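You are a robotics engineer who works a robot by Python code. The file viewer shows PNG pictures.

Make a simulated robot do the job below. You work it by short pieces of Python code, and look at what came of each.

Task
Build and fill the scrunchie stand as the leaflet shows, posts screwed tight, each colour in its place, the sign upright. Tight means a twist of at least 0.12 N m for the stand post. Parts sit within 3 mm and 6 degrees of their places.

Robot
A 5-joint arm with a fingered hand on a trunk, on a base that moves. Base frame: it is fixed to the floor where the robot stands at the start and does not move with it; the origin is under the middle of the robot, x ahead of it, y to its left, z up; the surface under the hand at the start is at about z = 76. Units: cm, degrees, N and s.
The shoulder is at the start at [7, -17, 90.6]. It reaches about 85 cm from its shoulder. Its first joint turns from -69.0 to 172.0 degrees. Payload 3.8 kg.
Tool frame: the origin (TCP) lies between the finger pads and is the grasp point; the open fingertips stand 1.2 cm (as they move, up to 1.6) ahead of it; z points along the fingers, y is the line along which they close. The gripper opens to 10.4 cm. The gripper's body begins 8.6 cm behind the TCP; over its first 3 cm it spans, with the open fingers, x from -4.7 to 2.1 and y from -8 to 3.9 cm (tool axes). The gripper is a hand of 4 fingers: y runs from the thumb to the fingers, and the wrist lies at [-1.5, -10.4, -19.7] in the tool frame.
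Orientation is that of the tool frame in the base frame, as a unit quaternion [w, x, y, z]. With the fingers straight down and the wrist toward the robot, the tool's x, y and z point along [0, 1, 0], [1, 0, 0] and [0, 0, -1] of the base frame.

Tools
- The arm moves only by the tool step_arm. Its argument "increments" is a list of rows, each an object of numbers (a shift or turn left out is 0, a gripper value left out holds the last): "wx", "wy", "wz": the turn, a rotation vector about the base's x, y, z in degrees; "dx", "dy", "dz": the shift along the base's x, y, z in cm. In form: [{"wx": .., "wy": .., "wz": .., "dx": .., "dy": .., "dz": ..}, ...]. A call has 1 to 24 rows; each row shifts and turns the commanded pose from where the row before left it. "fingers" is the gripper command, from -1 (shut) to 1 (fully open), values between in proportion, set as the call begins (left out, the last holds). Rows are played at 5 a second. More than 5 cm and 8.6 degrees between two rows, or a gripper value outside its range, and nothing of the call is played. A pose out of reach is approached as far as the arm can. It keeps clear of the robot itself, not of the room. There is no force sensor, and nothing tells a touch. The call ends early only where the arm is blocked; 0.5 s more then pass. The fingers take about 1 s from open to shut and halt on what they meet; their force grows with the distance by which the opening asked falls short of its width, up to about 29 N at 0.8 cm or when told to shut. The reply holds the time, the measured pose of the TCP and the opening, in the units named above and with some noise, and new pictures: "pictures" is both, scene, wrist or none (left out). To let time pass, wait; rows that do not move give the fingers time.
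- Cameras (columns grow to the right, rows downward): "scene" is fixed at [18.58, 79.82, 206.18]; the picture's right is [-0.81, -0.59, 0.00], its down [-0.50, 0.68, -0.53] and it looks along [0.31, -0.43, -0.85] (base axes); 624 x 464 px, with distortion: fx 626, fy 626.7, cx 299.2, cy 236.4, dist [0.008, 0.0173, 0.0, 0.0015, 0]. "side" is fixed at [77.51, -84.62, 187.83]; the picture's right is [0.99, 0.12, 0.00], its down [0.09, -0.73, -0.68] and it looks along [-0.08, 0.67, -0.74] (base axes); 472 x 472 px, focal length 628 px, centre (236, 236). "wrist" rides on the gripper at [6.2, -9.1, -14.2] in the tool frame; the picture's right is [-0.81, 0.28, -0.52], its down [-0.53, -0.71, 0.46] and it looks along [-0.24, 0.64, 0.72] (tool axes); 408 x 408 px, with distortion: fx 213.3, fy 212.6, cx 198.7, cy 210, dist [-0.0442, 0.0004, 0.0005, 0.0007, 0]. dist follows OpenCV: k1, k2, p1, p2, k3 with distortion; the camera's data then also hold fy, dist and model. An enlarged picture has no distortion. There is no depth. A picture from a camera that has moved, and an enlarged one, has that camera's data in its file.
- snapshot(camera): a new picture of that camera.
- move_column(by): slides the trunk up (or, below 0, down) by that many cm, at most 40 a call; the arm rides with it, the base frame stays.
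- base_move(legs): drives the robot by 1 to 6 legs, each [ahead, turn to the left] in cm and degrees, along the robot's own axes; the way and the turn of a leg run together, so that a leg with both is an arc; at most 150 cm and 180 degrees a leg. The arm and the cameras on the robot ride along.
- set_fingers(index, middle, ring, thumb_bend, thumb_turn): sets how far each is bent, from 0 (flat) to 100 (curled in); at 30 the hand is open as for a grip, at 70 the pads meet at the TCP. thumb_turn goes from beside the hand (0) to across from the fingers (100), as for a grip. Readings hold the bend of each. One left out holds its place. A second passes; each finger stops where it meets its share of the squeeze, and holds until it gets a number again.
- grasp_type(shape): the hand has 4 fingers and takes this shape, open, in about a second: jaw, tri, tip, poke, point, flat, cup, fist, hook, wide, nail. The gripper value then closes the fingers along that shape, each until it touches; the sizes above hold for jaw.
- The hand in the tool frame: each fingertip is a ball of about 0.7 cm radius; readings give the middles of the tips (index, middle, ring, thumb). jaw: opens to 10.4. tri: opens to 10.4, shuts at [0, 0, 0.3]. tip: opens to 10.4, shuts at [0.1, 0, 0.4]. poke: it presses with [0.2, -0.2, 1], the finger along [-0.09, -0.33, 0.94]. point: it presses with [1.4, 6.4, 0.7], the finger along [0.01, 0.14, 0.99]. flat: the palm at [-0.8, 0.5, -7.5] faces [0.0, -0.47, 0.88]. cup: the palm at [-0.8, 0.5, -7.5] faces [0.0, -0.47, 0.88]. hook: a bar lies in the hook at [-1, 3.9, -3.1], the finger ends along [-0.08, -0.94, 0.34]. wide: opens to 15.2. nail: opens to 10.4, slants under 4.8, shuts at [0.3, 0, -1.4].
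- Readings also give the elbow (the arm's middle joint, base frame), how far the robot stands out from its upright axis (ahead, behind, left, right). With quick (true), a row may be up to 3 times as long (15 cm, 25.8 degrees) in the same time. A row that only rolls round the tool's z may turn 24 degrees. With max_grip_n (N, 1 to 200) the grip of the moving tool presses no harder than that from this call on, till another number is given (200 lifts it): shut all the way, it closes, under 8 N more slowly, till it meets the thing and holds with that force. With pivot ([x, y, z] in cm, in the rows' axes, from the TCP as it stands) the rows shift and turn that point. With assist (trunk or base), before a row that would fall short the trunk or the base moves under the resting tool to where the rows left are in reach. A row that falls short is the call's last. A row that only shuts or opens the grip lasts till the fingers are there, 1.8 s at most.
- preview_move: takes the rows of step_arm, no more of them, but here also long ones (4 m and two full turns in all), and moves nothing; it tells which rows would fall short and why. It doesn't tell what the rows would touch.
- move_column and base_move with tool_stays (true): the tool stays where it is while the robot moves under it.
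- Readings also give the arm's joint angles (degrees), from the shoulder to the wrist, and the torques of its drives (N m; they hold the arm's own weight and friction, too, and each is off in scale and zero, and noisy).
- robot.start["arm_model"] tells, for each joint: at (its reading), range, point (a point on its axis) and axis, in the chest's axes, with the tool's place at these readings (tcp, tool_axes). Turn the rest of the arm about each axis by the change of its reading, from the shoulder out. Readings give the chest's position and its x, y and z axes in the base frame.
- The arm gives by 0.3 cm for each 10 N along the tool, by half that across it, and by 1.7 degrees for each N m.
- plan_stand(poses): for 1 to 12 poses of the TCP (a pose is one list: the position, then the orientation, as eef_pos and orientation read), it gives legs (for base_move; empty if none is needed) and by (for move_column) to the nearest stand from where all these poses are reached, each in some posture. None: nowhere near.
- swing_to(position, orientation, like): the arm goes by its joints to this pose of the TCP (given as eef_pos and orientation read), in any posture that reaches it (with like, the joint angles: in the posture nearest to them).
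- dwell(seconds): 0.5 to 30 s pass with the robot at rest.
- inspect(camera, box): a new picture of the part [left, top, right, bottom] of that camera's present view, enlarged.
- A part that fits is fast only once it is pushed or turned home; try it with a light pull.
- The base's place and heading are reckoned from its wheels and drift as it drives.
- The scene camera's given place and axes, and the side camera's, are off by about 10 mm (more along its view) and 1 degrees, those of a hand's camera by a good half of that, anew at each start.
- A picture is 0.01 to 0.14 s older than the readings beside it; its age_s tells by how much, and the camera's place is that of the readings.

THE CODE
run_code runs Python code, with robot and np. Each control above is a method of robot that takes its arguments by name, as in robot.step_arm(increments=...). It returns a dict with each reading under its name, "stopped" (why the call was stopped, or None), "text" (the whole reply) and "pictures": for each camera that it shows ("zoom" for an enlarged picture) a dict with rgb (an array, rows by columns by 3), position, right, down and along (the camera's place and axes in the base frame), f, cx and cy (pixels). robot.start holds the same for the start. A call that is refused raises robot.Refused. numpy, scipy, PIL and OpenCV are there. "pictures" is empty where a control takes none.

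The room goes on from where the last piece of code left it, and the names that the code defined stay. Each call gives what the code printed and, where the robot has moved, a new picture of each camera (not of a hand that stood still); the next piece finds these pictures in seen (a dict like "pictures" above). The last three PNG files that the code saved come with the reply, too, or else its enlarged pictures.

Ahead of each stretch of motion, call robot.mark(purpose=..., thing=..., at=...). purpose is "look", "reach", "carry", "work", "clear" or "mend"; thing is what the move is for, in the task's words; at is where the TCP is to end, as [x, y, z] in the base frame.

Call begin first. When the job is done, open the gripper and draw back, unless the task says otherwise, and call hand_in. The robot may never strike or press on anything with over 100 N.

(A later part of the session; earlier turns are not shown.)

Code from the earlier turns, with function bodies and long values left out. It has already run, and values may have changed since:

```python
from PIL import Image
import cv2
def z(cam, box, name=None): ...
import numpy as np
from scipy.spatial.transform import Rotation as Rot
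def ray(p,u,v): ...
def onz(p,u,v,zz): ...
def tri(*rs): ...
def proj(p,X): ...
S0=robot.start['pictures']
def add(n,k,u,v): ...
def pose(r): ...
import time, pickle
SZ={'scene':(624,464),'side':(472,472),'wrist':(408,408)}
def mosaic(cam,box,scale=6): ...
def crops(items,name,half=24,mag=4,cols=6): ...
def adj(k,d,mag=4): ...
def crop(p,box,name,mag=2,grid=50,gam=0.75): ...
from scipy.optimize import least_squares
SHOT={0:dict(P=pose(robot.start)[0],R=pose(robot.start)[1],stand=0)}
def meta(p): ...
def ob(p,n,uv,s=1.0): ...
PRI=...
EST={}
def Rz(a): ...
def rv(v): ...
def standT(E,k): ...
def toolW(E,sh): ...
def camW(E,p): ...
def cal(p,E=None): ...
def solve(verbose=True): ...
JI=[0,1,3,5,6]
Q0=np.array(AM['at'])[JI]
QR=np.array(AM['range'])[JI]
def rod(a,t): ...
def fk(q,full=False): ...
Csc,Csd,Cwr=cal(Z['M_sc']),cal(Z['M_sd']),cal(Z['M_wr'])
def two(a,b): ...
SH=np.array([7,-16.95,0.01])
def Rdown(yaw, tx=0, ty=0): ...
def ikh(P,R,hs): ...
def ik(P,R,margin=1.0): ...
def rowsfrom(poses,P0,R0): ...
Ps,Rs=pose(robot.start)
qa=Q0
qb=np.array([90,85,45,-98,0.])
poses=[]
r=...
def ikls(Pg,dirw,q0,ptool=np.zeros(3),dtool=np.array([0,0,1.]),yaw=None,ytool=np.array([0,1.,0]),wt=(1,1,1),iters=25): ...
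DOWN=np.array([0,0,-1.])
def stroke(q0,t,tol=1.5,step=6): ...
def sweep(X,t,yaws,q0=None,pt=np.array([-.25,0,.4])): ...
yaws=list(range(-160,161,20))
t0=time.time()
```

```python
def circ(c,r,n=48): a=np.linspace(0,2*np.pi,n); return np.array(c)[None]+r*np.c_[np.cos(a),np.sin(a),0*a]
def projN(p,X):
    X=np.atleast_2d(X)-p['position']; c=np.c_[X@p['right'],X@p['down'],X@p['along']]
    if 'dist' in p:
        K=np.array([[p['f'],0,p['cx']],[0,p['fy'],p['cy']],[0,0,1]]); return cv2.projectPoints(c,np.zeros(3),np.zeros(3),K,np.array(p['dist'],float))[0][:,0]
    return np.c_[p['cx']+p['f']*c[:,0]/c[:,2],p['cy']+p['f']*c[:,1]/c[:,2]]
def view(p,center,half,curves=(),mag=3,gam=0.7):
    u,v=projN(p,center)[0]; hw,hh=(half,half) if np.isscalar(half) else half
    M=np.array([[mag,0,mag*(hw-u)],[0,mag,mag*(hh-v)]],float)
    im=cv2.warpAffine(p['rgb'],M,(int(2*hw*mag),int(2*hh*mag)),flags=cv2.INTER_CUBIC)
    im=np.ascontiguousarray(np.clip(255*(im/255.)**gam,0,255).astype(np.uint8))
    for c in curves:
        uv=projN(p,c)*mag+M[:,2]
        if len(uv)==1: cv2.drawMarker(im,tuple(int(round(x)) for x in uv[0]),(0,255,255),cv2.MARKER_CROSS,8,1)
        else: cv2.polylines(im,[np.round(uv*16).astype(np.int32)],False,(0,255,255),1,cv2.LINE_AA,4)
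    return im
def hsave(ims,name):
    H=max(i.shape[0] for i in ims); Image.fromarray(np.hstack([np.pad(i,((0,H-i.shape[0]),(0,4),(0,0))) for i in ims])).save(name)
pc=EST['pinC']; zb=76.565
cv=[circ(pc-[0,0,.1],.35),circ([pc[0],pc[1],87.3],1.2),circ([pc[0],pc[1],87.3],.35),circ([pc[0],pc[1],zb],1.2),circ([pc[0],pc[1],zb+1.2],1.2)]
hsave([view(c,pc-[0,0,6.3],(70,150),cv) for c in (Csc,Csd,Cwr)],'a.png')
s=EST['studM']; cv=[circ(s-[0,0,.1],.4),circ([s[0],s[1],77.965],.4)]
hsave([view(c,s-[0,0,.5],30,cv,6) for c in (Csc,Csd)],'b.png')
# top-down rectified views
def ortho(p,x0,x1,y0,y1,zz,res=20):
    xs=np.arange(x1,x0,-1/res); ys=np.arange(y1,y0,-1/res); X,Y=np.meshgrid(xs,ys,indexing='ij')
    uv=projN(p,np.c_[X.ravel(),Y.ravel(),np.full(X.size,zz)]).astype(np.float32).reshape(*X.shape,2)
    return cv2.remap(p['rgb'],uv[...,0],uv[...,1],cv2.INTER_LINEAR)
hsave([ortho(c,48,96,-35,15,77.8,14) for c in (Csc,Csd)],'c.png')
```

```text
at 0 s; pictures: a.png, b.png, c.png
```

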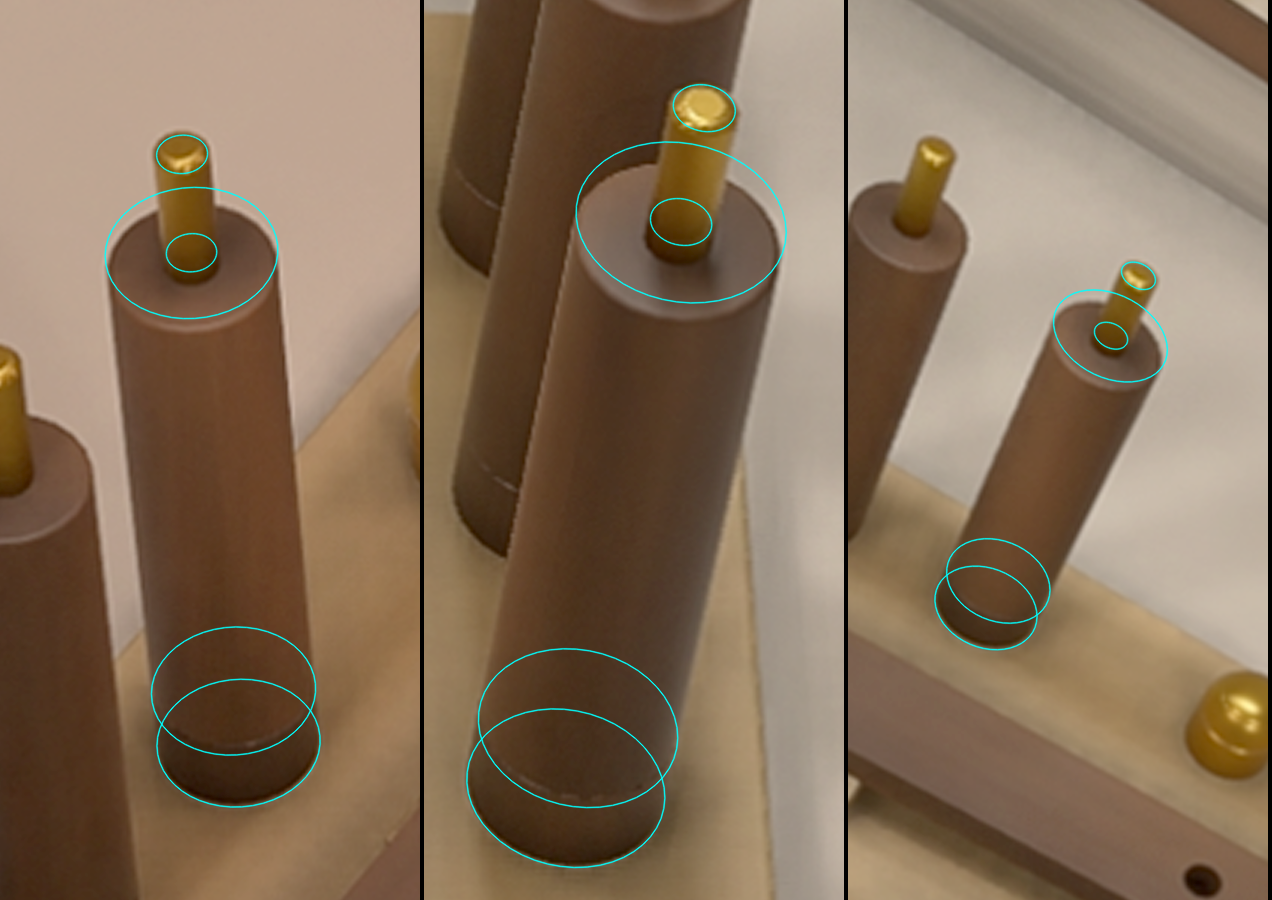

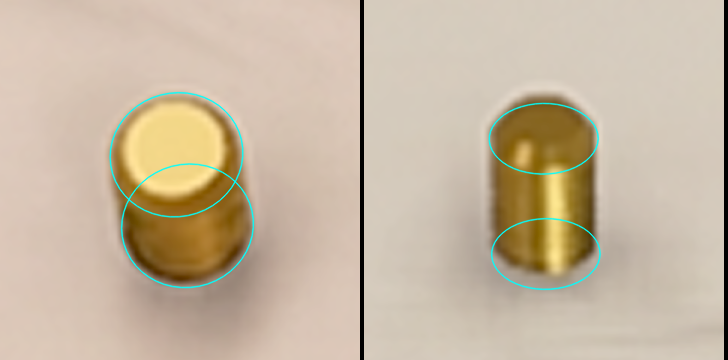

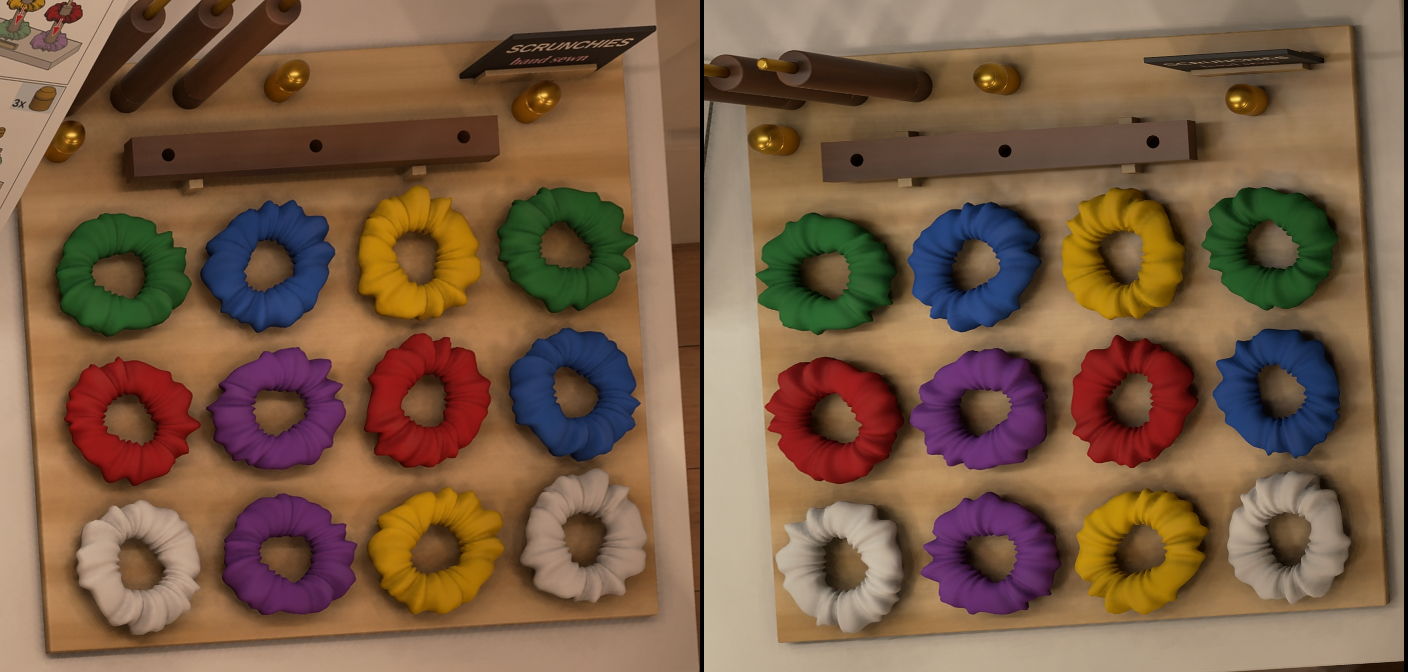

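```python
LOG=[]; ST=dict(stand=0,rd=robot.start)
def note(r,show=True):
    ST['rd']=r; LOG.append({k:v for k,v in r.items() if k not in('pictures',)}|{'stand':ST['stand']})
    if show:
        print('t',r.get('t'),'stopped',r['stopped'],'P',r['eef_pos'],'gap',r.get('finger_gap'),'q',[r['joint angles'][i] for i in JI],'tq',[r['joint torques'][i] for i in JI])
        ex=[l for l in r['text'].split('\n') if l.split(':')[0] not in ('t','eef_pos','orientation','finger_gap','shape','bend','fingertips','joint angles','joint torques','elbow','trunk travel left (down, up)','robot x, y, heading','stands out','chest position','chest axes')]
        if ex: print('   ',ex)
    return r
def stand_for(stud,th,r=61.0):
    sh=np.array(stud[:2])-r*np.array([np.cos(np.radians(th)),np.sin(np.radians(th))])
    return sh-(Rz(np.radians(th))@SH)[:2],sh
def drive(x,y,th,legs):
    for a,t in legs:
        tr=np.radians(t); ch=a*np.sinc(tr/2/np.pi); x+=ch*np.cos(np.radians(th)+tr/2); y+=ch*np.sin(np.radians(th)+tr/2); th+=t
    return x,y,th
def arc_to(stud,x,y,th,r=61.0,bear=0):
    def f(v):
        X,Y,T=drive(x,y,th,[v]); d=Rz(-np.radians(T))@np.array([stud[0]-X,stud[1]-Y,0])-SH
        return [d[0]-r*np.cos(np.radians(bear)),d[1]-r*np.sin(np.radians(bear))]
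    v=least_squares(f,[0,20.]).x; return v,drive(x,y,th,[v])
v,e=arc_to(EST['studM'],0,0,0,60.7); print(v,e)
sh=np.array(e[:2])+(Rz(np.radians(e[2]))@SH)[:2]; print(sh,[np.linalg.norm(EST[k][:2]-sh) for k in('pinC','pinB','pinA')])
```

```text
[ 1.642 50.182] (np.float64(1.439845922122784), np.float64(0.674195192807368), np.float64(50.181860077062))
[18.941 -4.803] [np.float64(71.32404463119661), np.float64(71.55590326108234), np.float64(72.04896189741228)]
at 0 s; pictures: none, as the robot has not moved
```

```python
v,e=arc_to(EST['studM'],0,0,0,59.5); print(v,e)
robot.mark(purpose="reach",thing="stand post",at=[90.0,0.8,86.2])
r=note(robot.base_move(legs=[[round(float(v[0]),2),round(float(v[1]),2)]])); ST['stand']=1
print(r['text'])
r=note(robot.grasp_type(shape="tri")); print(r['text'])
```

```text
[ 2.866 50.606] (np.float64(2.5075063794395733), np.float64(1.18545184495441), np.float64(50.605939354699395))
t 2.9 stopped None P [49.67, 38.12, 117.38] gap 10.35 q [127.3, -2.7, 24.9, -115.1, 2.7] tq [14.7, 0.41, 3.89, 0.45, 0.13]
t: 2.9
eef_pos: [49.67, 38.12, 117.38]
orientation: [0.0, 0.341, 0.94, 0.0]
finger_gap: 10.35
shape: jaw
bend: [30.0, 30.0, 30.0, 30.0, 97.0]
fingertips: [[0.65, 5.75, 0.3], [-1.06, 5.86, 0.39], [-2.85, 5.92, -0.01], [-0.03, -5.91, 0.2]]
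joint angles: [127.3, -2.7, 0.0, 24.9, 0.0, -115.1, 2.7]
joint torques: [14.7, 0.41, -0.01, 3.89, -0.13, 0.45, 0.13]
elbow: [34.84, 16.12, 113.51]
trunk travel left (down, up): [-35.8, 58.2]
robot x, y, heading: [2.45, 1.47, 50.1]
stands out: [66.1, 27.2, 30.9, 30.9]
chest position: [2.59, 1.28, 90.59]
chest axes: [[0.6395, 0.7688, -0.0002], [-0.7688, 0.6395, 0.0001], [0.0002, 0.0001, 1.0]]
t 3.8 stopped None P [49.69, 38.07, 117.38] gap 10.2 q [127.2, -2.7, 24.9, -115.1, 2.7] tq [15.23, -0.06, 3.66, 0.53, 0.01]
t: 3.8
eef_pos: [49.69, 38.07, 117.38]
orientation: [0.0, 0.341, 0.94, 0.0]
finger_gap: 10.2
shape: tri
bend: [31.0, 30.0, 93.0, 30.0, 97.0]
fingertips: [[0.77, 5.86, 0.23], [-0.88, 5.89, 0.35], [-2.59, -0.71, -5.25], [-0.08, -6.02, 0.14]]
joint angles: [127.2, -2.7, 0.0, 24.9, 0.0, -115.1, 2.7]
joint torques: [15.23, -0.06, -0.15, 3.66, -0.08, 0.53, 0.01]
elbow: [34.84, 16.12, 113.51]
trunk travel left (down, up): [-35.8, 58.2]
robot x, y, heading: [2.45, 1.47, 50.1]
stands out: [66.1, 27.2, 30.9, 30.9]
chest position: [2.58, 1.27, 90.59]
chest axes: [[0.6403, 0.7682, 0.0], [-0.7682, 0.6403, 0.0001], [0.0001, 0.0, 1.0]]
at 4 s; pictures: scene, wrist, side
```

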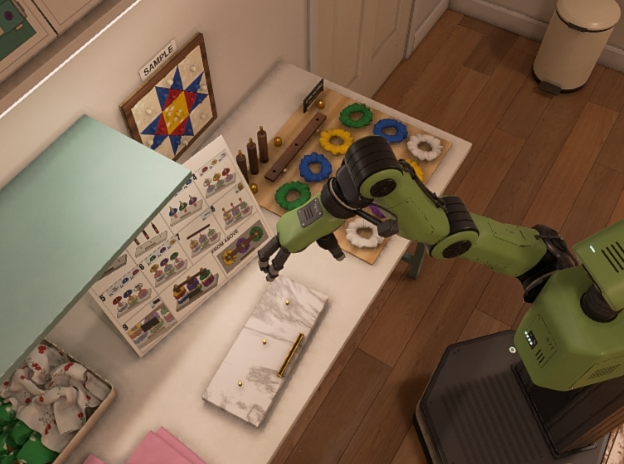

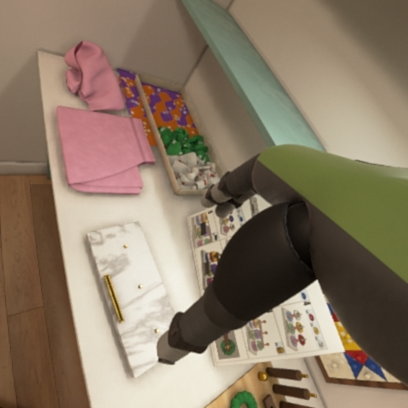

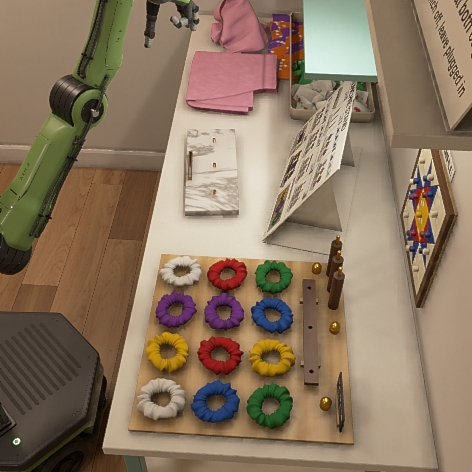

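```python
def newshot():
    k=max(SHOT)+1; P,R=pose(ST['rd']); SHOT[k]=dict(P=P,R=R,stand=ST['stand']); ST['shot']=k
    w=robot.snapshot(camera='wrist')['pictures']['wrist']; ST['wr']=dict(w,cam='wrist',shot=k)
    # finer orientation from the camera's data
    A=np.array([w['right'],w['down'],w['along']]).T
    if 'Acam' in ST:
        U,_,Vt=np.linalg.svd(A@ST['Acam'].T); SHOT[k]['R']=U@Vt
    return k
_w=S0['wrist']; ST['Acam']=SHOT[0]['R'].T@np.array([_w['right'],_w['down'],_w['along']]).T
def wpt(n,sh=None):
    X=EST[n] if n in EST else PTS[n]
    if n[0]=='H': Pw,Rw=toolW(EST,ST['shot'] if sh is None else sh); return Pw+Rw@X
    return X
PTS={}
def full(cam): return cal(ST['wr'] if cam=='wrist' else dict(S0[cam],cam=cam,shot=ST['shot']))
def zoomat(cam,X,scale=6):
    W,H=SZ[cam]; u,v=projN(full(cam),X)[0]; tw,th=int(W/scale),int(H/scale)
    if not(-3<u<W+3 and -3<v<H+3): return None
    x0=int(np.clip(round(u-tw/2),0,W-tw)); y0=int(np.clip(round(v-th/2),0,H-th))
    p=robot.inspect(camera=cam,box=[x0,y0,x0+tw,y0+th])['pictures']['zoom']
    return dict(p,cam=cam,shot=ST['shot'])
PEND={}
def peek(req,name='a.png',half=24,mag=4,cols=6):
    items=[]
    for cam,names in req.items():
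        cache=[]
        for n in names:
            X=wpt(n); p=None
            for c in cache:
                uv=projN(cal(c),X)[0]; h,w=c['rgb'].shape[:2]
                if half<uv[0]<w-half and half<uv[1]<h-half: p=c;break
            if p is None:
                p=zoomat(cam,X,6 if cam!='wrist' else 4)
                if p is None: continue
                cache.append(p)
            uv=projN(cal(p),X)[0]; lab=cam[:2]+':'+n; PEND[lab]=(p,n,uv,mag); items.append((lab,p,*uv))
    crops(items,name,half,mag,cols); return [i[0] for i in items]
def pick(d,s=1.0):
    for lab,o in d.items():
        p,n,uv,mag=PEND[lab]; ob(p,n,uv+np.array(o[:2])/mag,o[2] if len(o)>2 else s)
newshot()
print(peek(dict(wrist=['studL','studM','studR','bNL','bNR','bFL','bFR','pinA','pinB','hole1','leaf'],scene=['Hs1','Hs3','Hs4','Hs2','Hidx','Hthb','Hmid'],side=['Hthb','Hidx','Hmid']),half=32,mag=3))
```

```text
['wr:studL', 'wr:studM', 'wr:studR', 'wr:bNL', 'wr:bNR', 'wr:bFL', 'wr:bFR', 'wr:pinA', 'wr:pinB', 'wr:hole1', 'wr:leaf', 'sc:Hs1', 'sc:Hs3', 'sc:Hs4', 'sc:Hs2', 'sc:Hidx', 'sc:Hthb', 'sc:Hmid', 'si:Hthb', 'si:Hidx', 'si:Hmid']
at 4 s; pictures: a.png
```

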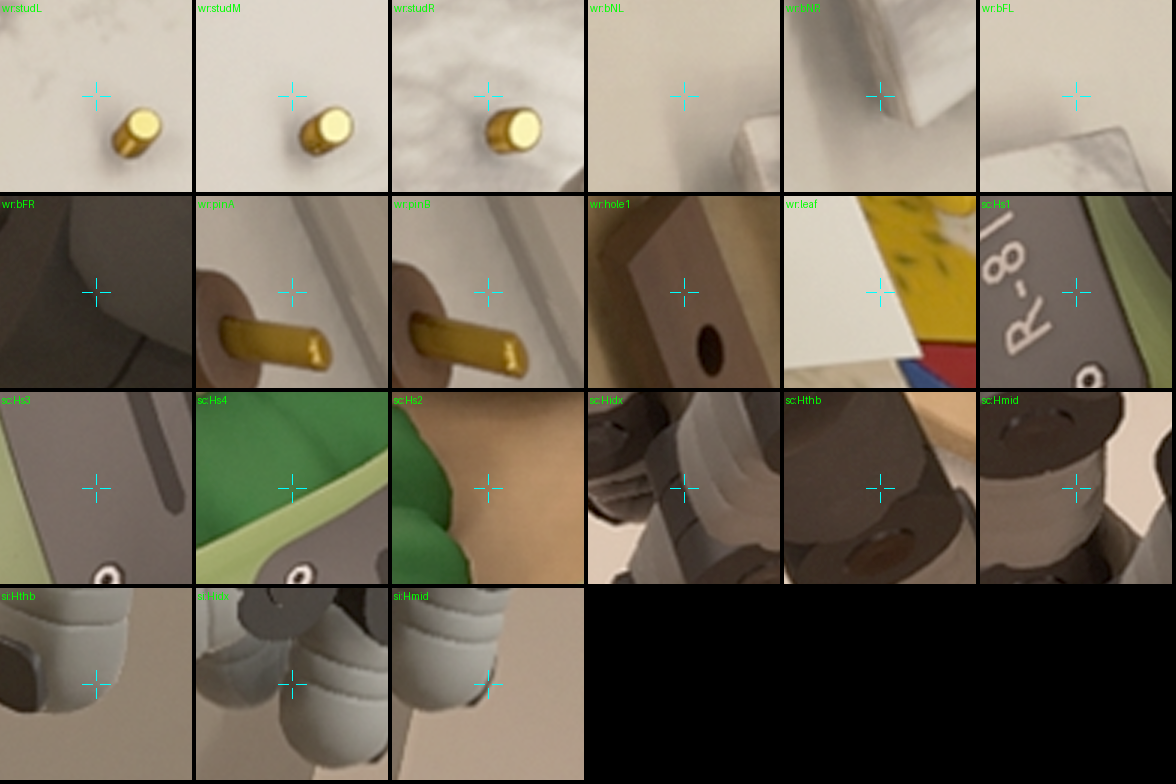

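```python
pick({'wr:studL':(48,29),'wr:studM':(44,31),'wr:studR':(36,33),'wr:bNL':(59,23,1.5),'wr:bNR':(38,30,1.5),'wr:bFL':(49,32,1.5),'wr:pinA':(30,59),'wr:pinB':(31,65),'wr:hole1':(26,58),'wr:leaf':(41,65,3),'sc:Hs1':(14,88),'sc:Hs3':(11,91),'sc:Hs4':(7,89)},0.8)
PRI['Hs2']=(np.array([-2.56,-2.5,-13.47]),0.15)
SD=solve()
def rep(names=None):
    for k in EST:
        if isinstance(k,str):
            if names and k in names: print(k,EST[k],SD[k])
        elif k[0]=='cam': print(k,np.r_[EST[k][:3],np.degrees(EST[k][3:])],SD[k][:3])
        elif k[0]=='stand' and k[1]==ST['stand']: print(k,EST[k][:2],np.degrees(EST[k][2]).round(2),SD[k])
        elif k[0]=='shot' and k[1]==ST['shot']: print(k,np.r_[EST[k][:3],np.degrees(EST[k][3:])])
rep(['pinC','studM','brdNL','Hs1','Hs3'])
print(peek(dict(scene=['Hs1','Hs3','Hs4','Hs2','Hidx','Hthb','Hmid'],side=['Hthb','Hidx','Hmid']),half=32,mag=3,cols=5))
```

```text
cost 17.5 n 346 141
  resid wrist 0 bar3N [0.8 2.4]
('cam', 'scene') [ 0.146 -0.671  0.67   0.165 -0.666  0.427] [0.555 0.348 0.931]
('cam', 'side') [ 0.367  0.62   0.832  0.82   0.603 -0.302] [0.42  0.177 0.746]
('cam', 'wrist') [ 0.055 -0.364  1.871 -0.15   0.014 -0.109] [0.103 0.11  0.148]
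Hs1 [ -0.15   -2.504 -13.464] [0.089 0.077 0.12 ]
Hs3 [ -0.152  -0.023 -11.634] [0.086 0.074 0.11 ]
brdNL [49.843 10.797 76.599] [0.191 0.204 0.343]
pinC [90.042  0.809 89.457] [0.264 0.207 0.252]
studM [57.829 41.799 79.224] [0.312 0.404 0.327]
('shot', 1) [-0.     0.     0.006 -0.012  0.019  0.001]
('stand', 1) [-0.356  0.821] 0.87 [0.295 0.388 0.002]
['sc:Hs1', 'sc:Hs3', 'sc:Hs4', 'sc:Hs2', 'sc:Hidx', 'sc:Hthb', 'sc:Hmid', 'si:Hthb', 'si:Hidx', 'si:Hmid']
at 4 s; pictures: a.png
```

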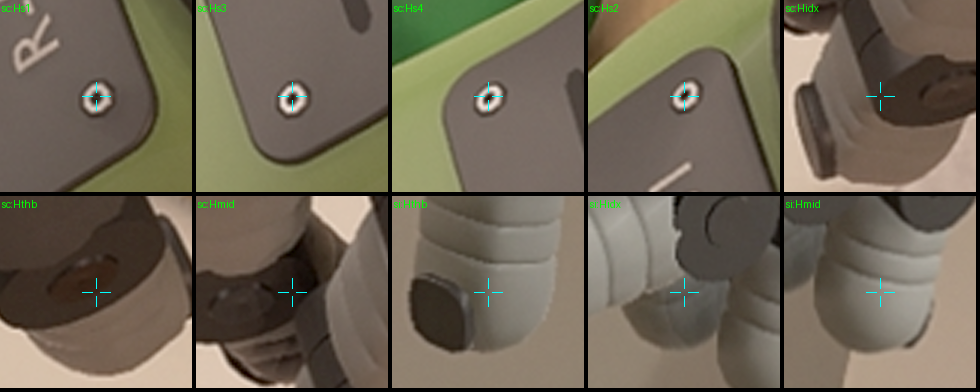

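```python
pick({'sc:Hs2':(1,-1)},0.8)
from scipy.interpolate import CubicSpline, PchipInterpolator
ST['col']=0.0; ST['h0']=90.6
def chest():
    rs=[l for l in LOG if l['stand']==ST['stand'] and 'chest position' in l]
    xy=np.mean([l['chest position'][:2] for l in rs],0); ax=np.mean([l['chest axes'][0] for l in rs],0)
    return np.array([xy[0],xy[1],ST['h0']+ST['col']]),Rz(np.arctan2(ax[1],ax[0]))
def chestW(dh=0):
    c,Rc=chest(); Rm,t=standT(EST,ST['stand']); return Rm@c+t+[0,0,dh],Rm@Rc
def nowW():
    P,R=pose(ST['rd']); Rm,t=standT(EST,ST['stand']); return Rm@P+t,Rm@R
def qread(): return np.array([ST['rd']['joint angles'][i] for i in JI])
def fkW(q,C=None):
    c,Rc=C or chestW(); P,R=fk(q); return c+Rc@P,Rc@R
def yawof(R): return np.degrees(np.arctan2(R[1,1],R[0,1]))
def ikW(X,q0,d=DOWN,pt=np.zeros(3),dt=np.array([0,0,1.]),yaw=None,C=None,wt=(3,1,1),iters=40):
    c,Rc=C or chestW(); th=np.degrees(np.arctan2(Rc[1,0],Rc[0,0]))
    return ikls(Rc.T@(np.array(X,float)-c),Rc.T@d,q0,np.array(pt,float),np.array(dt,float),None if yaw is None else yaw-th,wt=wt,iters=iters)
def qnow():
    P,R=nowW(); return ikW(P,qread(),R[:,2],yaw=yawof(R),wt=(5,1,1))[0]
def hsol(X,R,C=None):
    c,Rc=C or chestW(); return ik(Rc.T@(np.array(X,float)-[c[0],c[1],0]),Rc.T@R)
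def handsph(gap):
    g=gap/2+.7; S=[]
    for x in (0.8,-0.9):
        S+=[(x,g,.3,.75),(x,1.3+.85*(g-.7)+.3,-1.5,.9),(x,3.1+.55*(g-.7),-3.9,1.1),(x,2.7+.3*(g-.7),-6.2,1.1)]
    S+=[(-2.7,2.2,-3.6,1.1),(0,-g,.2,.8),(0,-(1.9+.8*(g-.7)),-2.3,1.1),(0,-(3+.45*(g-.7)),-5.3,1.4),(-.2,-4,-8.3,1.9)]
    S+=[(-1.3,.8,-10.2,3.1),(-1.4,-2.5,-12,3.5),(-1.5,-6.5,-15,4.5),(-1.5,-10.4,-19.7,5.5),(6.6,-10.0,-15.2,2.3)]
    return np.array(S)
def segd(X,a,b):
    a=np.array(a,float);b=np.array(b,float); t=np.clip((X-a)@(b-a)/((b-a)@(b-a)),0,1); return np.linalg.norm(X-a-t[:,None]*(b-a),axis=1)
def boxd(X,c,Rb,hs):
    d=np.abs((X-c)@Rb)-hs; return np.linalg.norm(np.maximum(d,0),axis=1)+np.minimum(d.max(1),0)
la,lb,lt=np.array([72.85,18.44,76.1]),np.array([78.4,59.9,76.1]),EST['leaf'].copy()
e1=(lb-la)/np.linalg.norm(lb-la); e2=lt-la; e2-=e1*(e2@e1); LR=np.c_[e1,e2/np.linalg.norm(e2),np.cross(e1,e2/np.linalg.norm(e2))]
OBST={'leaflet':lambda X:boxd(X,la+(lb-la)/2+e2/2,LR,[21,np.linalg.norm(e2)/2,.3]),
 'leafsup':lambda X:boxd(X,np.array([86,40,82.]),Rz(np.radians(-7.6)),[5,18,8]),
 'table':lambda X:boxd(X,np.array([74.5,41,74.3]),Rz(np.radians(3.57)),[30.7,76,2.3]),
 'shelf':lambda X:boxd(X,np.array([91,75,113.]),Rz(np.radians(3.57)),[14.5,41,2.5]),
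 'wall':lambda X:104-X[:,0]}
POST={k:EST[k][:2].copy() for k in('pinA','pinB','pinC')}; POSTZ={k:76.6 for k in POST}
def postob(k): return lambda X:np.minimum(segd(X,[*POST[k],POSTZ[k]],[*POST[k],POSTZ[k]+9.6])-1.25,segd(X,[*POST[k],POSTZ[k]],[*POST[k],POSTZ[k]+12.5])-.4)
for k in POST: OBST[k]=postob(k)
OBST['rings']=lambda X:boxd(X,np.array([66.3,-10,77.8]),Rz(np.radians(3.5)),[15,21,1.4])
OBST['marble']=lambda X:boxd(X,np.array([57.05,41.7,77]),Rz(np.radians(8.75)),[6.7,16.5,1.0])
def clear(qs,gap,C=None,skip=(),extra=None):
    c,Rc=C or chestW(); S=handsph(gap); out={}
    if extra is not None: S=np.vstack([S,extra])
    for i,q in enumerate(qs):
        P,R,pts,_=fk(q,True); w=np.linspace(0,1,6)[:,None]
        X=np.vstack([P+S[:,:3]@R.T,pts[1]+w*(pts[2]-pts[1]),pts[2]+w*(pts[3]-pts[2])])@Rc.T+c; r=np.r_[S[:,3],[7,6,5.5,5.5,5.5,6.5],[6.5,5.5,5,5,5,5]]
        for k,fn in OBST.items():
            if k in skip: continue
            d=fn(X)-r; j=d.argmin()
            if d[j]<out.get(k,(6,))[0]: out[k]=(round(float(d[j]),1),i,int(j) if j<len(S) else 'arm')
    return out
def smooth(qs,v=4.2,w=7.5,v0=1.2,v1=0.6,acc=1.3):
    """rows (joint values) through the joint waypoints; v cm and w deg per row, eased at both ends"""
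    qs=np.array(qs,float); Ps=[fk(q) for q in qs]
    met=lambda a,b:max(np.linalg.norm(a[0]-b[0]),v/w*np.degrees(np.linalg.norm(Rot.from_matrix(a[1]@b[1].T).as_rotvec())))
    s=np.r_[0,np.cumsum([max(met(a,b),1e-3) for a,b in zip(Ps[:-1],Ps[1:])])]
    sp=PchipInterpolator(s,qs); ss=np.linspace(0,s[-1],400); Q=sp(ss); F=[fk(q) for q in Q]
    m=np.r_[0,np.cumsum([max(met(a,b),v/14*np.abs(qa-qb).max(),1e-6) for a,b,qa,qb in zip(F[:-1],F[1:],Q[:-1],Q[1:])])]
    vel=np.minimum(v,np.minimum(np.sqrt(v0**2+2*acc*m),np.sqrt(v1**2+2*acc*.6*(m[-1]-m))))
    T=np.r_[0,np.cumsum(np.diff(m)/(.5*(vel[1:]+vel[:-1])))]; n=max(1,int(np.ceil(T[-1]-1e-6)))
    return sp(np.interp(np.linspace(0,T[-1],n+1)[1:],T,ss))
def torows(Q,start=None):
    c,Rc=chest(); return rowsfrom([(c+Rc@fk(q)[0],Rc@fk(q)[1]) for q in Q],*(start or pose(ST['rd'])))
def play(Q,start=None,show=True,**kw):
    rows=torows(Q,start); c,Rc=chest(); n=int(np.ceil(len(rows)/24)); per=int(np.ceil(len(rows)/n))
    for i in range(0,len(rows),per):
        r=note(robot.step_arm(increments=rows[i:i+per],**kw),show and i+per>=len(rows))
        if r['stopped']: print('STOPPED',r['text']); break
    P,R=fk(Q[-1]); ST['cmd']=(c+Rc@P,Rc@R); Pm,Rm_=pose(r)
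    if show: print('   err',(Pm-ST['cmd'][0]).round(2),np.degrees(Rot.from_matrix(Rm_@ST['cmd'][1].T).as_rotvec()).round(2),'world',nowW()[0].round(2),'yaw',round(yawof(nowW()[1]),1))
    return r
def column(by):
    r=robot.move_column(by=float(by)); ST['col']+=by; note(r); print('   chest',r['chest position'],'expected',ST['h0']+ST['col'],r['trunk travel left (down, up)']); return r
print(chestW(),qnow(),qread())
G=np.array([*POST['pinC'],86.5])
for y in range(-20,31,5): print(y,[(round(s[0],1),s[1].round(0),s[2][2].round(0)) for s in hsol(G,Rdown(y))])
```

```text
(array([ 2.514,  1.225, 90.6  ]), array([[ 0.629, -0.778,  0.   ],
       [ 0.778,  0.629,  0.   ],
       [ 0.   ,  0.   ,  1.   ]])) [ 128.503   -2.67    22.003 -114.       2.672] [ 127.2   -2.7   24.9 -115.1    2.7]
-20 [(np.float64(103.6), array([ 65.,  48.,  44., -84.,  31.]), np.float64(97.0)), (np.float64(123.2), array([ 56.,  43.,  20., -54.,  40.]), np.float64(112.0))]
-15 [(np.float64(99.2), array([ 71.,  48.,  43., -86.,  23.]), np.float64(95.0))]
-10 [(np.float64(96.0), array([ 77.,  49.,  41., -86.,  16.]), np.float64(94.0))]
-5 [(np.float64(93.6), array([ 82.,  49.,  38., -86.,  10.]), np.float64(93.0))]
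0 [(np.float64(91.7), array([ 87.,  48.,  34., -85.,   3.]), np.float64(94.0))]
5 [(np.float64(90.4), array([ 92.,  48.,  29., -84.,  -3.]), np.float64(94.0))]
10 [(np.float64(89.6), array([ 97.,  48.,  24., -82.,  -9.]), np.float64(95.0))]
15 [(np.float64(89.6), array([102.,  49.,  17., -79., -15.]), np.float64(97.0))]
20 []
25 []
30 [(np.float64(104.2), array([-64., 125.,  30.,  44., 143.]), np.float64(110.0))]
at 4 s; pictures: none, as the robot has not moved
```

```python
qg,*e=ikW(G,[91,48,30,-84,0]); print(qg,e)
qp,*e=ikW(G+[0,0,6],qg); print(qp,e,yawof(fkW(qp)[1]))
qv,*e=ikW(G+[-3,2,13],qp); print(qv,e,yawof(fkW(qv)[1]))
qs=qread()
for wp in ([qs,qp],[qs,qv,qp]):
    Q=smooth(wp); print(len(Q),clear(Q,7)); print(np.array([fkW(q)[0] for q in Q]).round(1)[::2].tolist())
    print(robot.preview_move(increments=torows(Q))['text'] if len(Q)<=24 else '')
print(clear([qg],5.6))
```

```text
[ 91.246  48.345  30.376 -84.226  -1.552] [np.float64(2.2237773270389368e-10), np.float64(0.0), 0]
[ 96.659  46.732  33.398 -88.936  -7.432] [np.float64(2.1614817898564422), np.float64(2.305449787034231), 0] 10.275819248648718
[104.792  43.57   35.495 -97.286 -16.115] [np.float64(2.8611815913289202), np.float64(3.1458500405830487), 0] 20.90620304212288
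18 {'shelf': (2.3, 7, 2), 'leaflet': (-1.3, 11, 6), 'pinA': (3.8, 14, 0), 'pinB': (2.9, 16, 0), 'pinC': (3.1, 17, 4)}
[[50.8, 38.5, 116.9], [57.2, 36.6, 114.5], [64.1, 33.6, 111.2], [70.4, 29.7, 107.6], [75.9, 24.9, 103.9], [80.7, 19.3, 100.1], [84.6, 13.0, 96.6], [87.2, 7.0, 93.8], [88.4, 3.2, 92.3]]
every row is in reach
fingertips at the last pose, as now bent (base frame): [[94.2, 2.9, 92.0], [94.6, 1.2, 91.9], [88.1, -1.6, 97.2], [82.7, 0.1, 91.6]]
18 {'leaflet': (4.9, 11, 0), 'pinB': (3.1, 17, 0), 'pinC': (3.1, 17, 4)}
[[50.5, 37.7, 117.8], [56.0, 33.1, 118.5], [62.4, 27.7, 117.9], [68.3, 22.3, 115.6], [73.8, 17.1, 111.9], [78.7, 12.2, 107.2], [82.9, 7.3, 101.9], [86.3, 3.5, 96.6], [88.2, 2.6, 92.9]]
every row is in reach
fingertips at the last pose, as now bent (base frame): [[94.2, 2.9, 92.0], [94.5, 1.2, 91.9], [88.1, -1.6, 97.2], [82.7, 0.2, 91.6]]
{'pinB': (3.1, 0, 0), 'pinC': (1.5, 0, 9)}
at 4 s; pictures: scene, wrist, side
```

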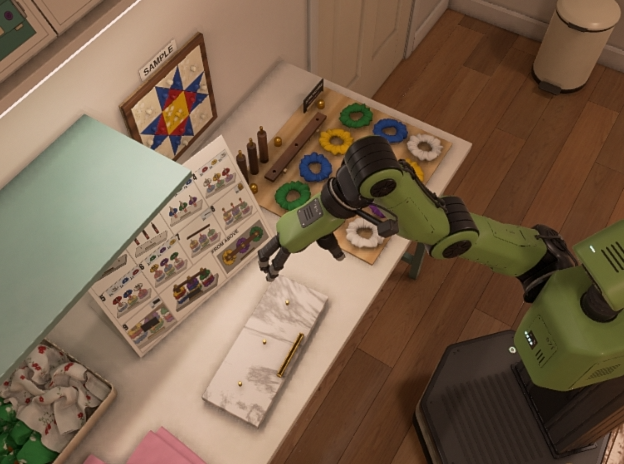

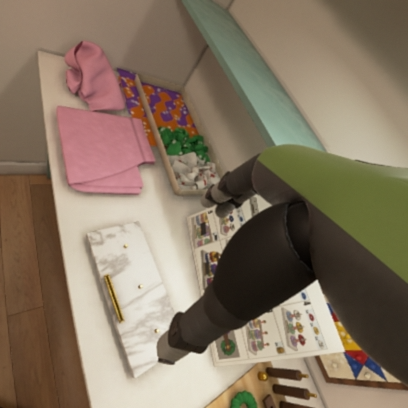

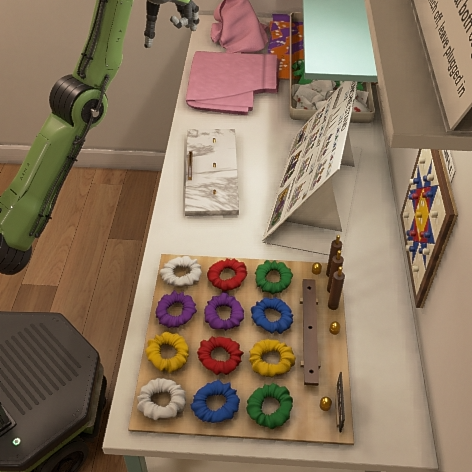

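```python
qp,*e=ikW(G+[-1,0,6],qg,wt=(10,1,1)); print(qp,e,yawof(fkW(qp)[1]))
qv,*e=ikW(G+[-7,4,15],qp,wt=(10,1,1)); print(qv,e,yawof(fkW(qv)[1]))
Q=smooth([qs,qv,qp]); c_=clear(Q,7); print(len(Q),c_)
assert min(v[0] for v in c_.values())>2
robot.mark(purpose="reach",thing="stand post",at=G.round(1).tolist())
r=play(Q,fingers=0.15)
print(r['fingertips'],r['bend'])
newshot()
print(peek(dict(wrist=['pinA','pinB','pinC','hole1','hole2','brdFL','leaf'],scene=['Hs1','Hs3','Hs4'],side=['Hs1','Hs2','Hs3','Hs4']),half=32,mag=3,cols=7))
```

```text
[112.266  47.686  11.535 -81.359 -27.112] [np.float64(1.4046097787465233), np.float64(1.713923185923967), 0] 27.346258042984896
[ 111.732   42.063   30.579 -101.511  -24.019] [np.float64(0.9040458905207388), np.float64(1.0087272626359718), 0] 30.42387243615637
18 {'leaflet': (4.5, 10, 4), 'pinB': (2.5, 17, 0), 'pinC': (3.3, 17, 4), 'pinA': (5.3, 17, 0)}
t 8.2 stopped None P [88.01, 0.56, 92.45] gap 5.87 q [112.3, 47.6, 11.7, -81.7, -27.1] tq [12.53, -6.84, 5.89, 0.44, 0.05]
    ["joints allow a turn about the tool's z of: [0.0, 0.0]"]
   err [-0.18 -0.05  0.05] [0.1  0.2  0.18] world [87.94  1.81 92.45] yaw 27.5
[[0.88, 3.55, 0.4], [-0.88, 3.73, 0.34], [-2.49, -0.68, -5.48], [-0.05, -3.71, 0.25]] [47.0, 47.0, 95.0, 47.0, 100.0]
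['wr:pinA', 'wr:pinB', 'wr:pinC', 'wr:hole1', 'wr:hole2', 'wr:brdFL', 'sc:Hs1', 'sc:Hs3', 'sc:Hs4', 'si:Hs1', 'si:Hs2', 'si:Hs3', 'si:Hs4']
at 8 s; pictures: scene, wrist, side, a.png
```

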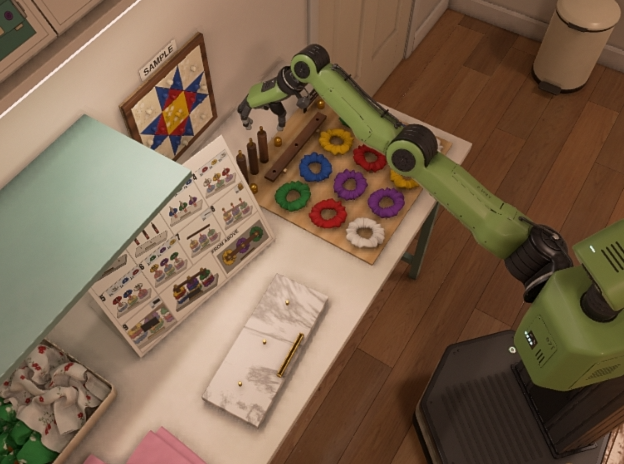

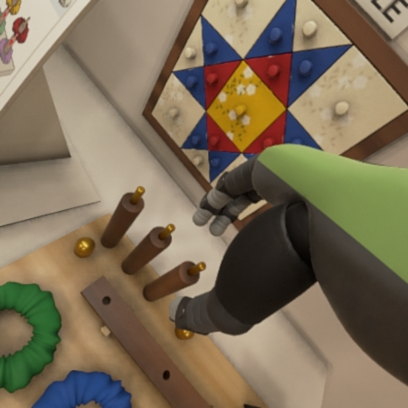

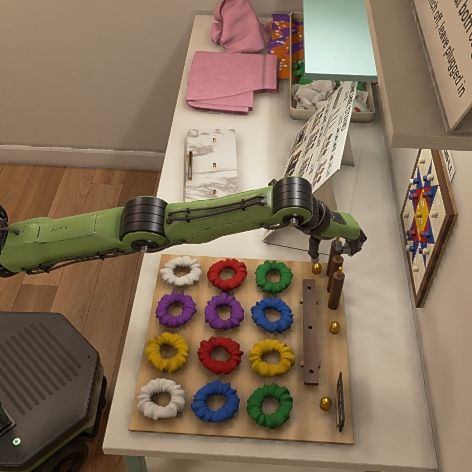

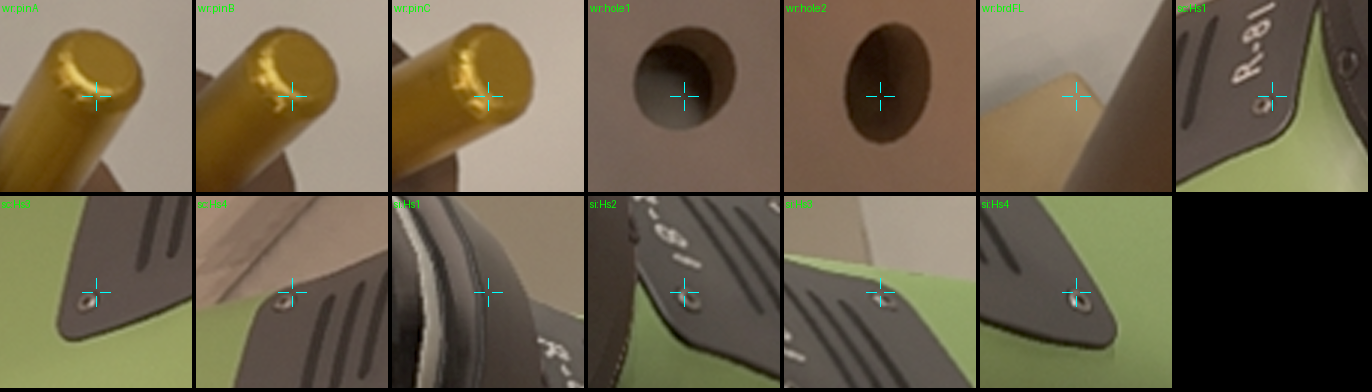

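```python
pick({'wr:pinA':(8,-31,1.5),'wr:pinB':(9,-33,1.5),'wr:pinC':(12,-32,1.5),'wr:hole1':(1,-17),'wr:hole2':(8,-12),'wr:brdFL':(1,-26,2),'sc:Hs1':(-10,10),'sc:Hs3':(-9,10),'sc:Hs4':(-9,10),'si:Hs2':(5,8),'si:Hs3':(5,7),'si:Hs4':(4,9)},0.8)
SD=solve(); rep(['pinA','pinB','pinC','studM','brdNL','bFR','Hs1','Hs3'])
print(nowW(),ST['rd']['text'])
print(qnow(),qread())
```

```text
cost 26.6 n 378 147
  resid wrist 0 Hthb [  4.9 -30. ]
('cam', 'scene') [ 0.081 -0.481  1.119  0.324 -0.645  0.498] [0.229 0.165 0.2  ]
('cam', 'side') [ 0.281  0.57   0.981  0.834  0.661 -0.3  ] [0.24  0.156 0.167]
('cam', 'wrist') [-0.011 -0.118  1.744  0.095  0.233 -0.062] [0.076 0.072 0.094]
Hs1 [ -0.077  -2.467 -13.466] [0.07  0.067 0.076]
Hs3 [ -0.082   0.005 -11.647] [0.07  0.067 0.075]
bFR [66.272 26.332 78.27 ] [0.17  0.122 0.129]
brdNL [49.969 10.737 76.824] [0.137 0.114 0.131]
pinA [89.484  9.688 89.676] [0.139 0.12  0.091]
pinB [89.765  5.216 89.679] [0.134 0.118 0.091]
pinC [90.036  0.74  89.679] [0.129 0.116 0.091]
studM [57.947 41.637 79.465] [0.186 0.12  0.122]
('stand', 1) [-0.278  0.742] 0.86 [0.108 0.082 0.002]
('shot', 2) [-0.006  0.01  -0.029 -0.04   0.02  -0.012]
(array([88.02 ,  1.725, 92.45 ]), array([[-0.462,  0.887,  0.025],
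       [ 0.887,  0.462,  0.011],
       [-0.002,  0.027, -1.   ]])) t: 8.2
eef_pos: [88.01, 0.56, 92.45]
orientation: [0.008, 0.525, 0.851, 0.011]
finger_gap: 5.87
shape: tri
bend: [47.0, 47.0, 95.0, 47.0, 100.0]
fingertips: [[0.88, 3.55, 0.4], [-0.88, 3.73, 0.34], [-2.49, -0.68, -5.48], [-0.05, -3.71, 0.25]]
joint angles: [112.3, 47.6, 0.0, 11.7, 0.0, -81.7, -27.1]
joint torques: [12.53, -6.84, -0.24, 5.89, -0.09, 0.44, 0.05]
elbow: [52.12, -4.86, 102.02]
joints allow a turn about the tool's z of: [0.0, 0.0]
trunk travel left (down, up): [-35.8, 58.2]
robot x, y, heading: [2.45, 1.47, 50.1]
stands out: [60.5, 27.2, 30.9, 71.4]
chest position: [2.6, 1.26, 90.59]
chest axes: [[0.6401, 0.7683, -0.0001], [-0.7683, 0.6401, 0.0003], [0.0003, -0.0002, 1.0]]
[112.529  47.748  11.42  -81.789 -27.263] [112.3  47.6  11.7 -81.7 -27.1]
at 8 s; pictures: none, as the robot has not moved
```

```python
POST={k:EST[k][:2].copy() for k in('pinA','pinB','pinC')}; POSTZ={k:76.82 for k in POST}
G=np.array([*POST['pinC'],86.7])
qg,*e=ikW(G,[91,48,30,-84,0],pt=[0,0,0]); print(qg,e,yawof(fkW(qg)[1]))
Q=smooth([qnow(),qg],v=2.5,w=7); c_=clear(Q,5.8); print(len(Q),c_, np.array([fkW(q)[0] for q in Q]).round(1).tolist())
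assert min(v[0] for v in c_.values())>0.8
r=play(Q)
ST['zw']=zoomat('wrist',nowW()[0],2.5); 
def postcurves(xy,z0): return [circ([*xy,z0],1.2),circ([*xy,z0+10.5],1.2),circ([*xy,z0+12.75],.38)]
newshot()
ims=[]
for cam,sc_,h,m in(('wrist',3,150,1.4),('scene',6,130,1.6),('side',6,130,1.6)):
    p=cal(zoomat(cam,G,sc_)); Pw,Rw=nowW()
    ims.append(view(p,G,h,postcurves(POST['pinC'],76.82)+[[Pw+Rw@np.array(t)] for t in r['fingertips']],m))
hsave(ims,'a.png')
```

```text
[ 91.281  48.332  30.766 -84.641  -1.595] [np.float64(9.177065210117862e-10), np.float64(0.0), 0] 4.0040834347659215
5 {'pinA': (5.5, 0, 0), 'pinB': (1.8, 0, 0), 'pinC': (1.6, 4, 9)} [[88.5, 1.5, 91.4], [89.1, 1.1, 89.9], [89.6, 0.9, 88.4], [89.9, 0.8, 87.3], [90.0, 0.7, 86.7]]
t 9.7 stopped None P [90.06, -0.44, 86.61] gap 5.87 q [90.8, 48.2, 31.4, -84.8, -1.4] tq [13.08, 0.02, 5.28, 0.54, -0.01]
    ["joints allow a turn about the tool's z of: [0.0, 0.0]"]
   err [ 0.05  0.02 -0.09] [-0.24 -0.25 -0.06] world [90.09  0.76 86.61] yaw 3.9
at 10 s; pictures: scene, wrist, side, a.png
```

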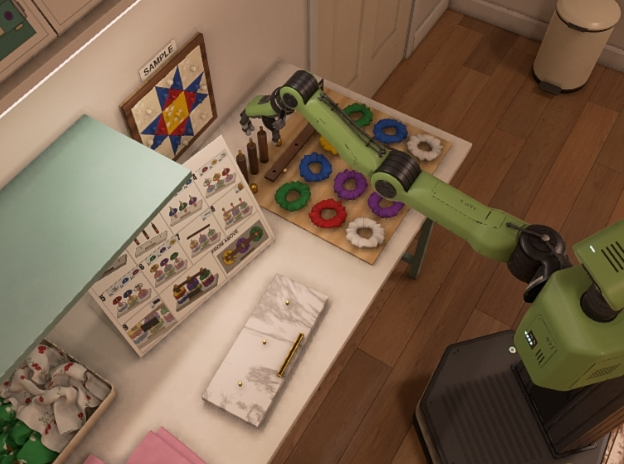

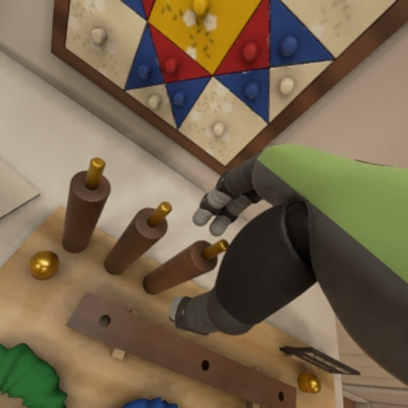

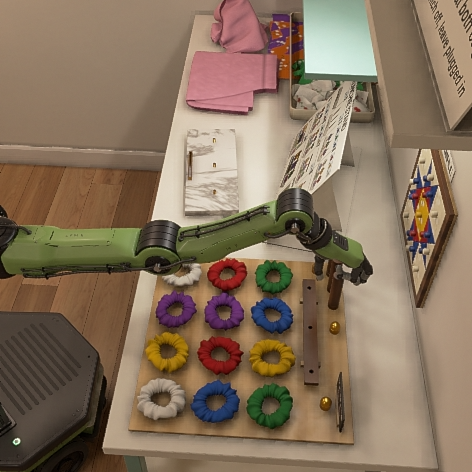

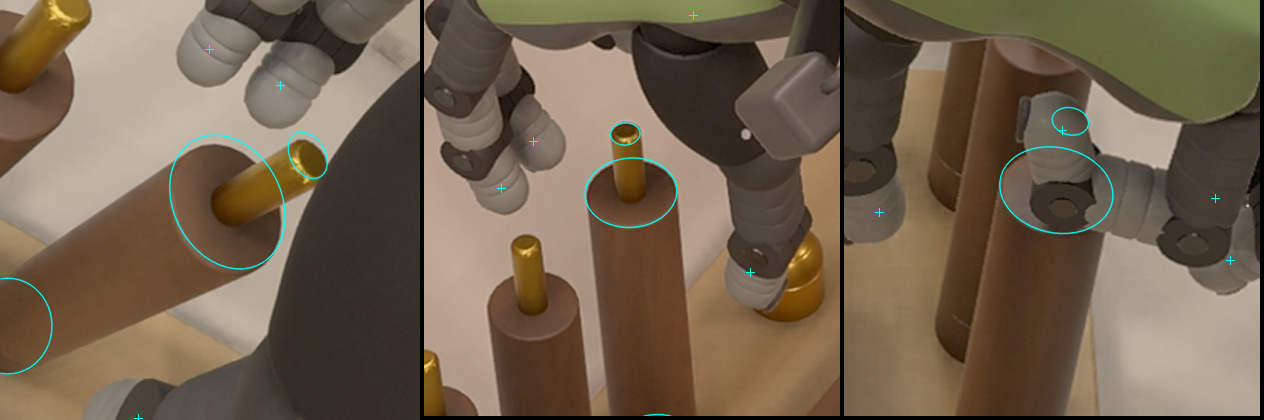

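```python
r=note(robot.step_arm(increments=[{}],fingers=-1,max_grip_n=12)); print(r['fingertips'],r['bend'])
if 1.6<r['finger_gap']<2.8:
    robot.mark(purpose="carry",thing="stand post",at=[57.9,41.6,88.2])
    r=column(12)
    print(r['fingertips'],r['bend'])
newshot()
Pw,Rw=nowW(); top=Pw+[0,0,3.0]
ims=[]
for cam,sc_,h,m in(('wrist',2.5,190,1.4),('scene',5,(100,180),1.5),('side',5,(100,200),1.4)):
    p=cal(zoomat(cam,Pw-[0,0,3],sc_)); 
    ims.append(view(p,Pw-[0,0,3],h,postcurves(POST['pinC'],76.82+12)+[[Pw+Rw@np.array(t)] for t in r['fingertips']],m))
hsave(ims,'a.png')
```

```text
t 12.6 stopped None P [90.05, -0.42, 86.68] gap 1.55 q [90.9, 48.2, 31.2, -84.6, -1.4] tq [13.51, -0.69, 6.1, 0.51, 0.02]
    ["joints allow a turn about the tool's z of: [0.0, -10.0]"]
[[0.9, 1.28, 0.38], [-0.72, 1.38, 0.35], [-2.46, -0.64, -6.4], [-0.04, -1.83, 0.25]] [65.0, 65.0, 100.0, 62.0, 100.0]
at 13 s; pictures: scene, wrist, side, a.png
```

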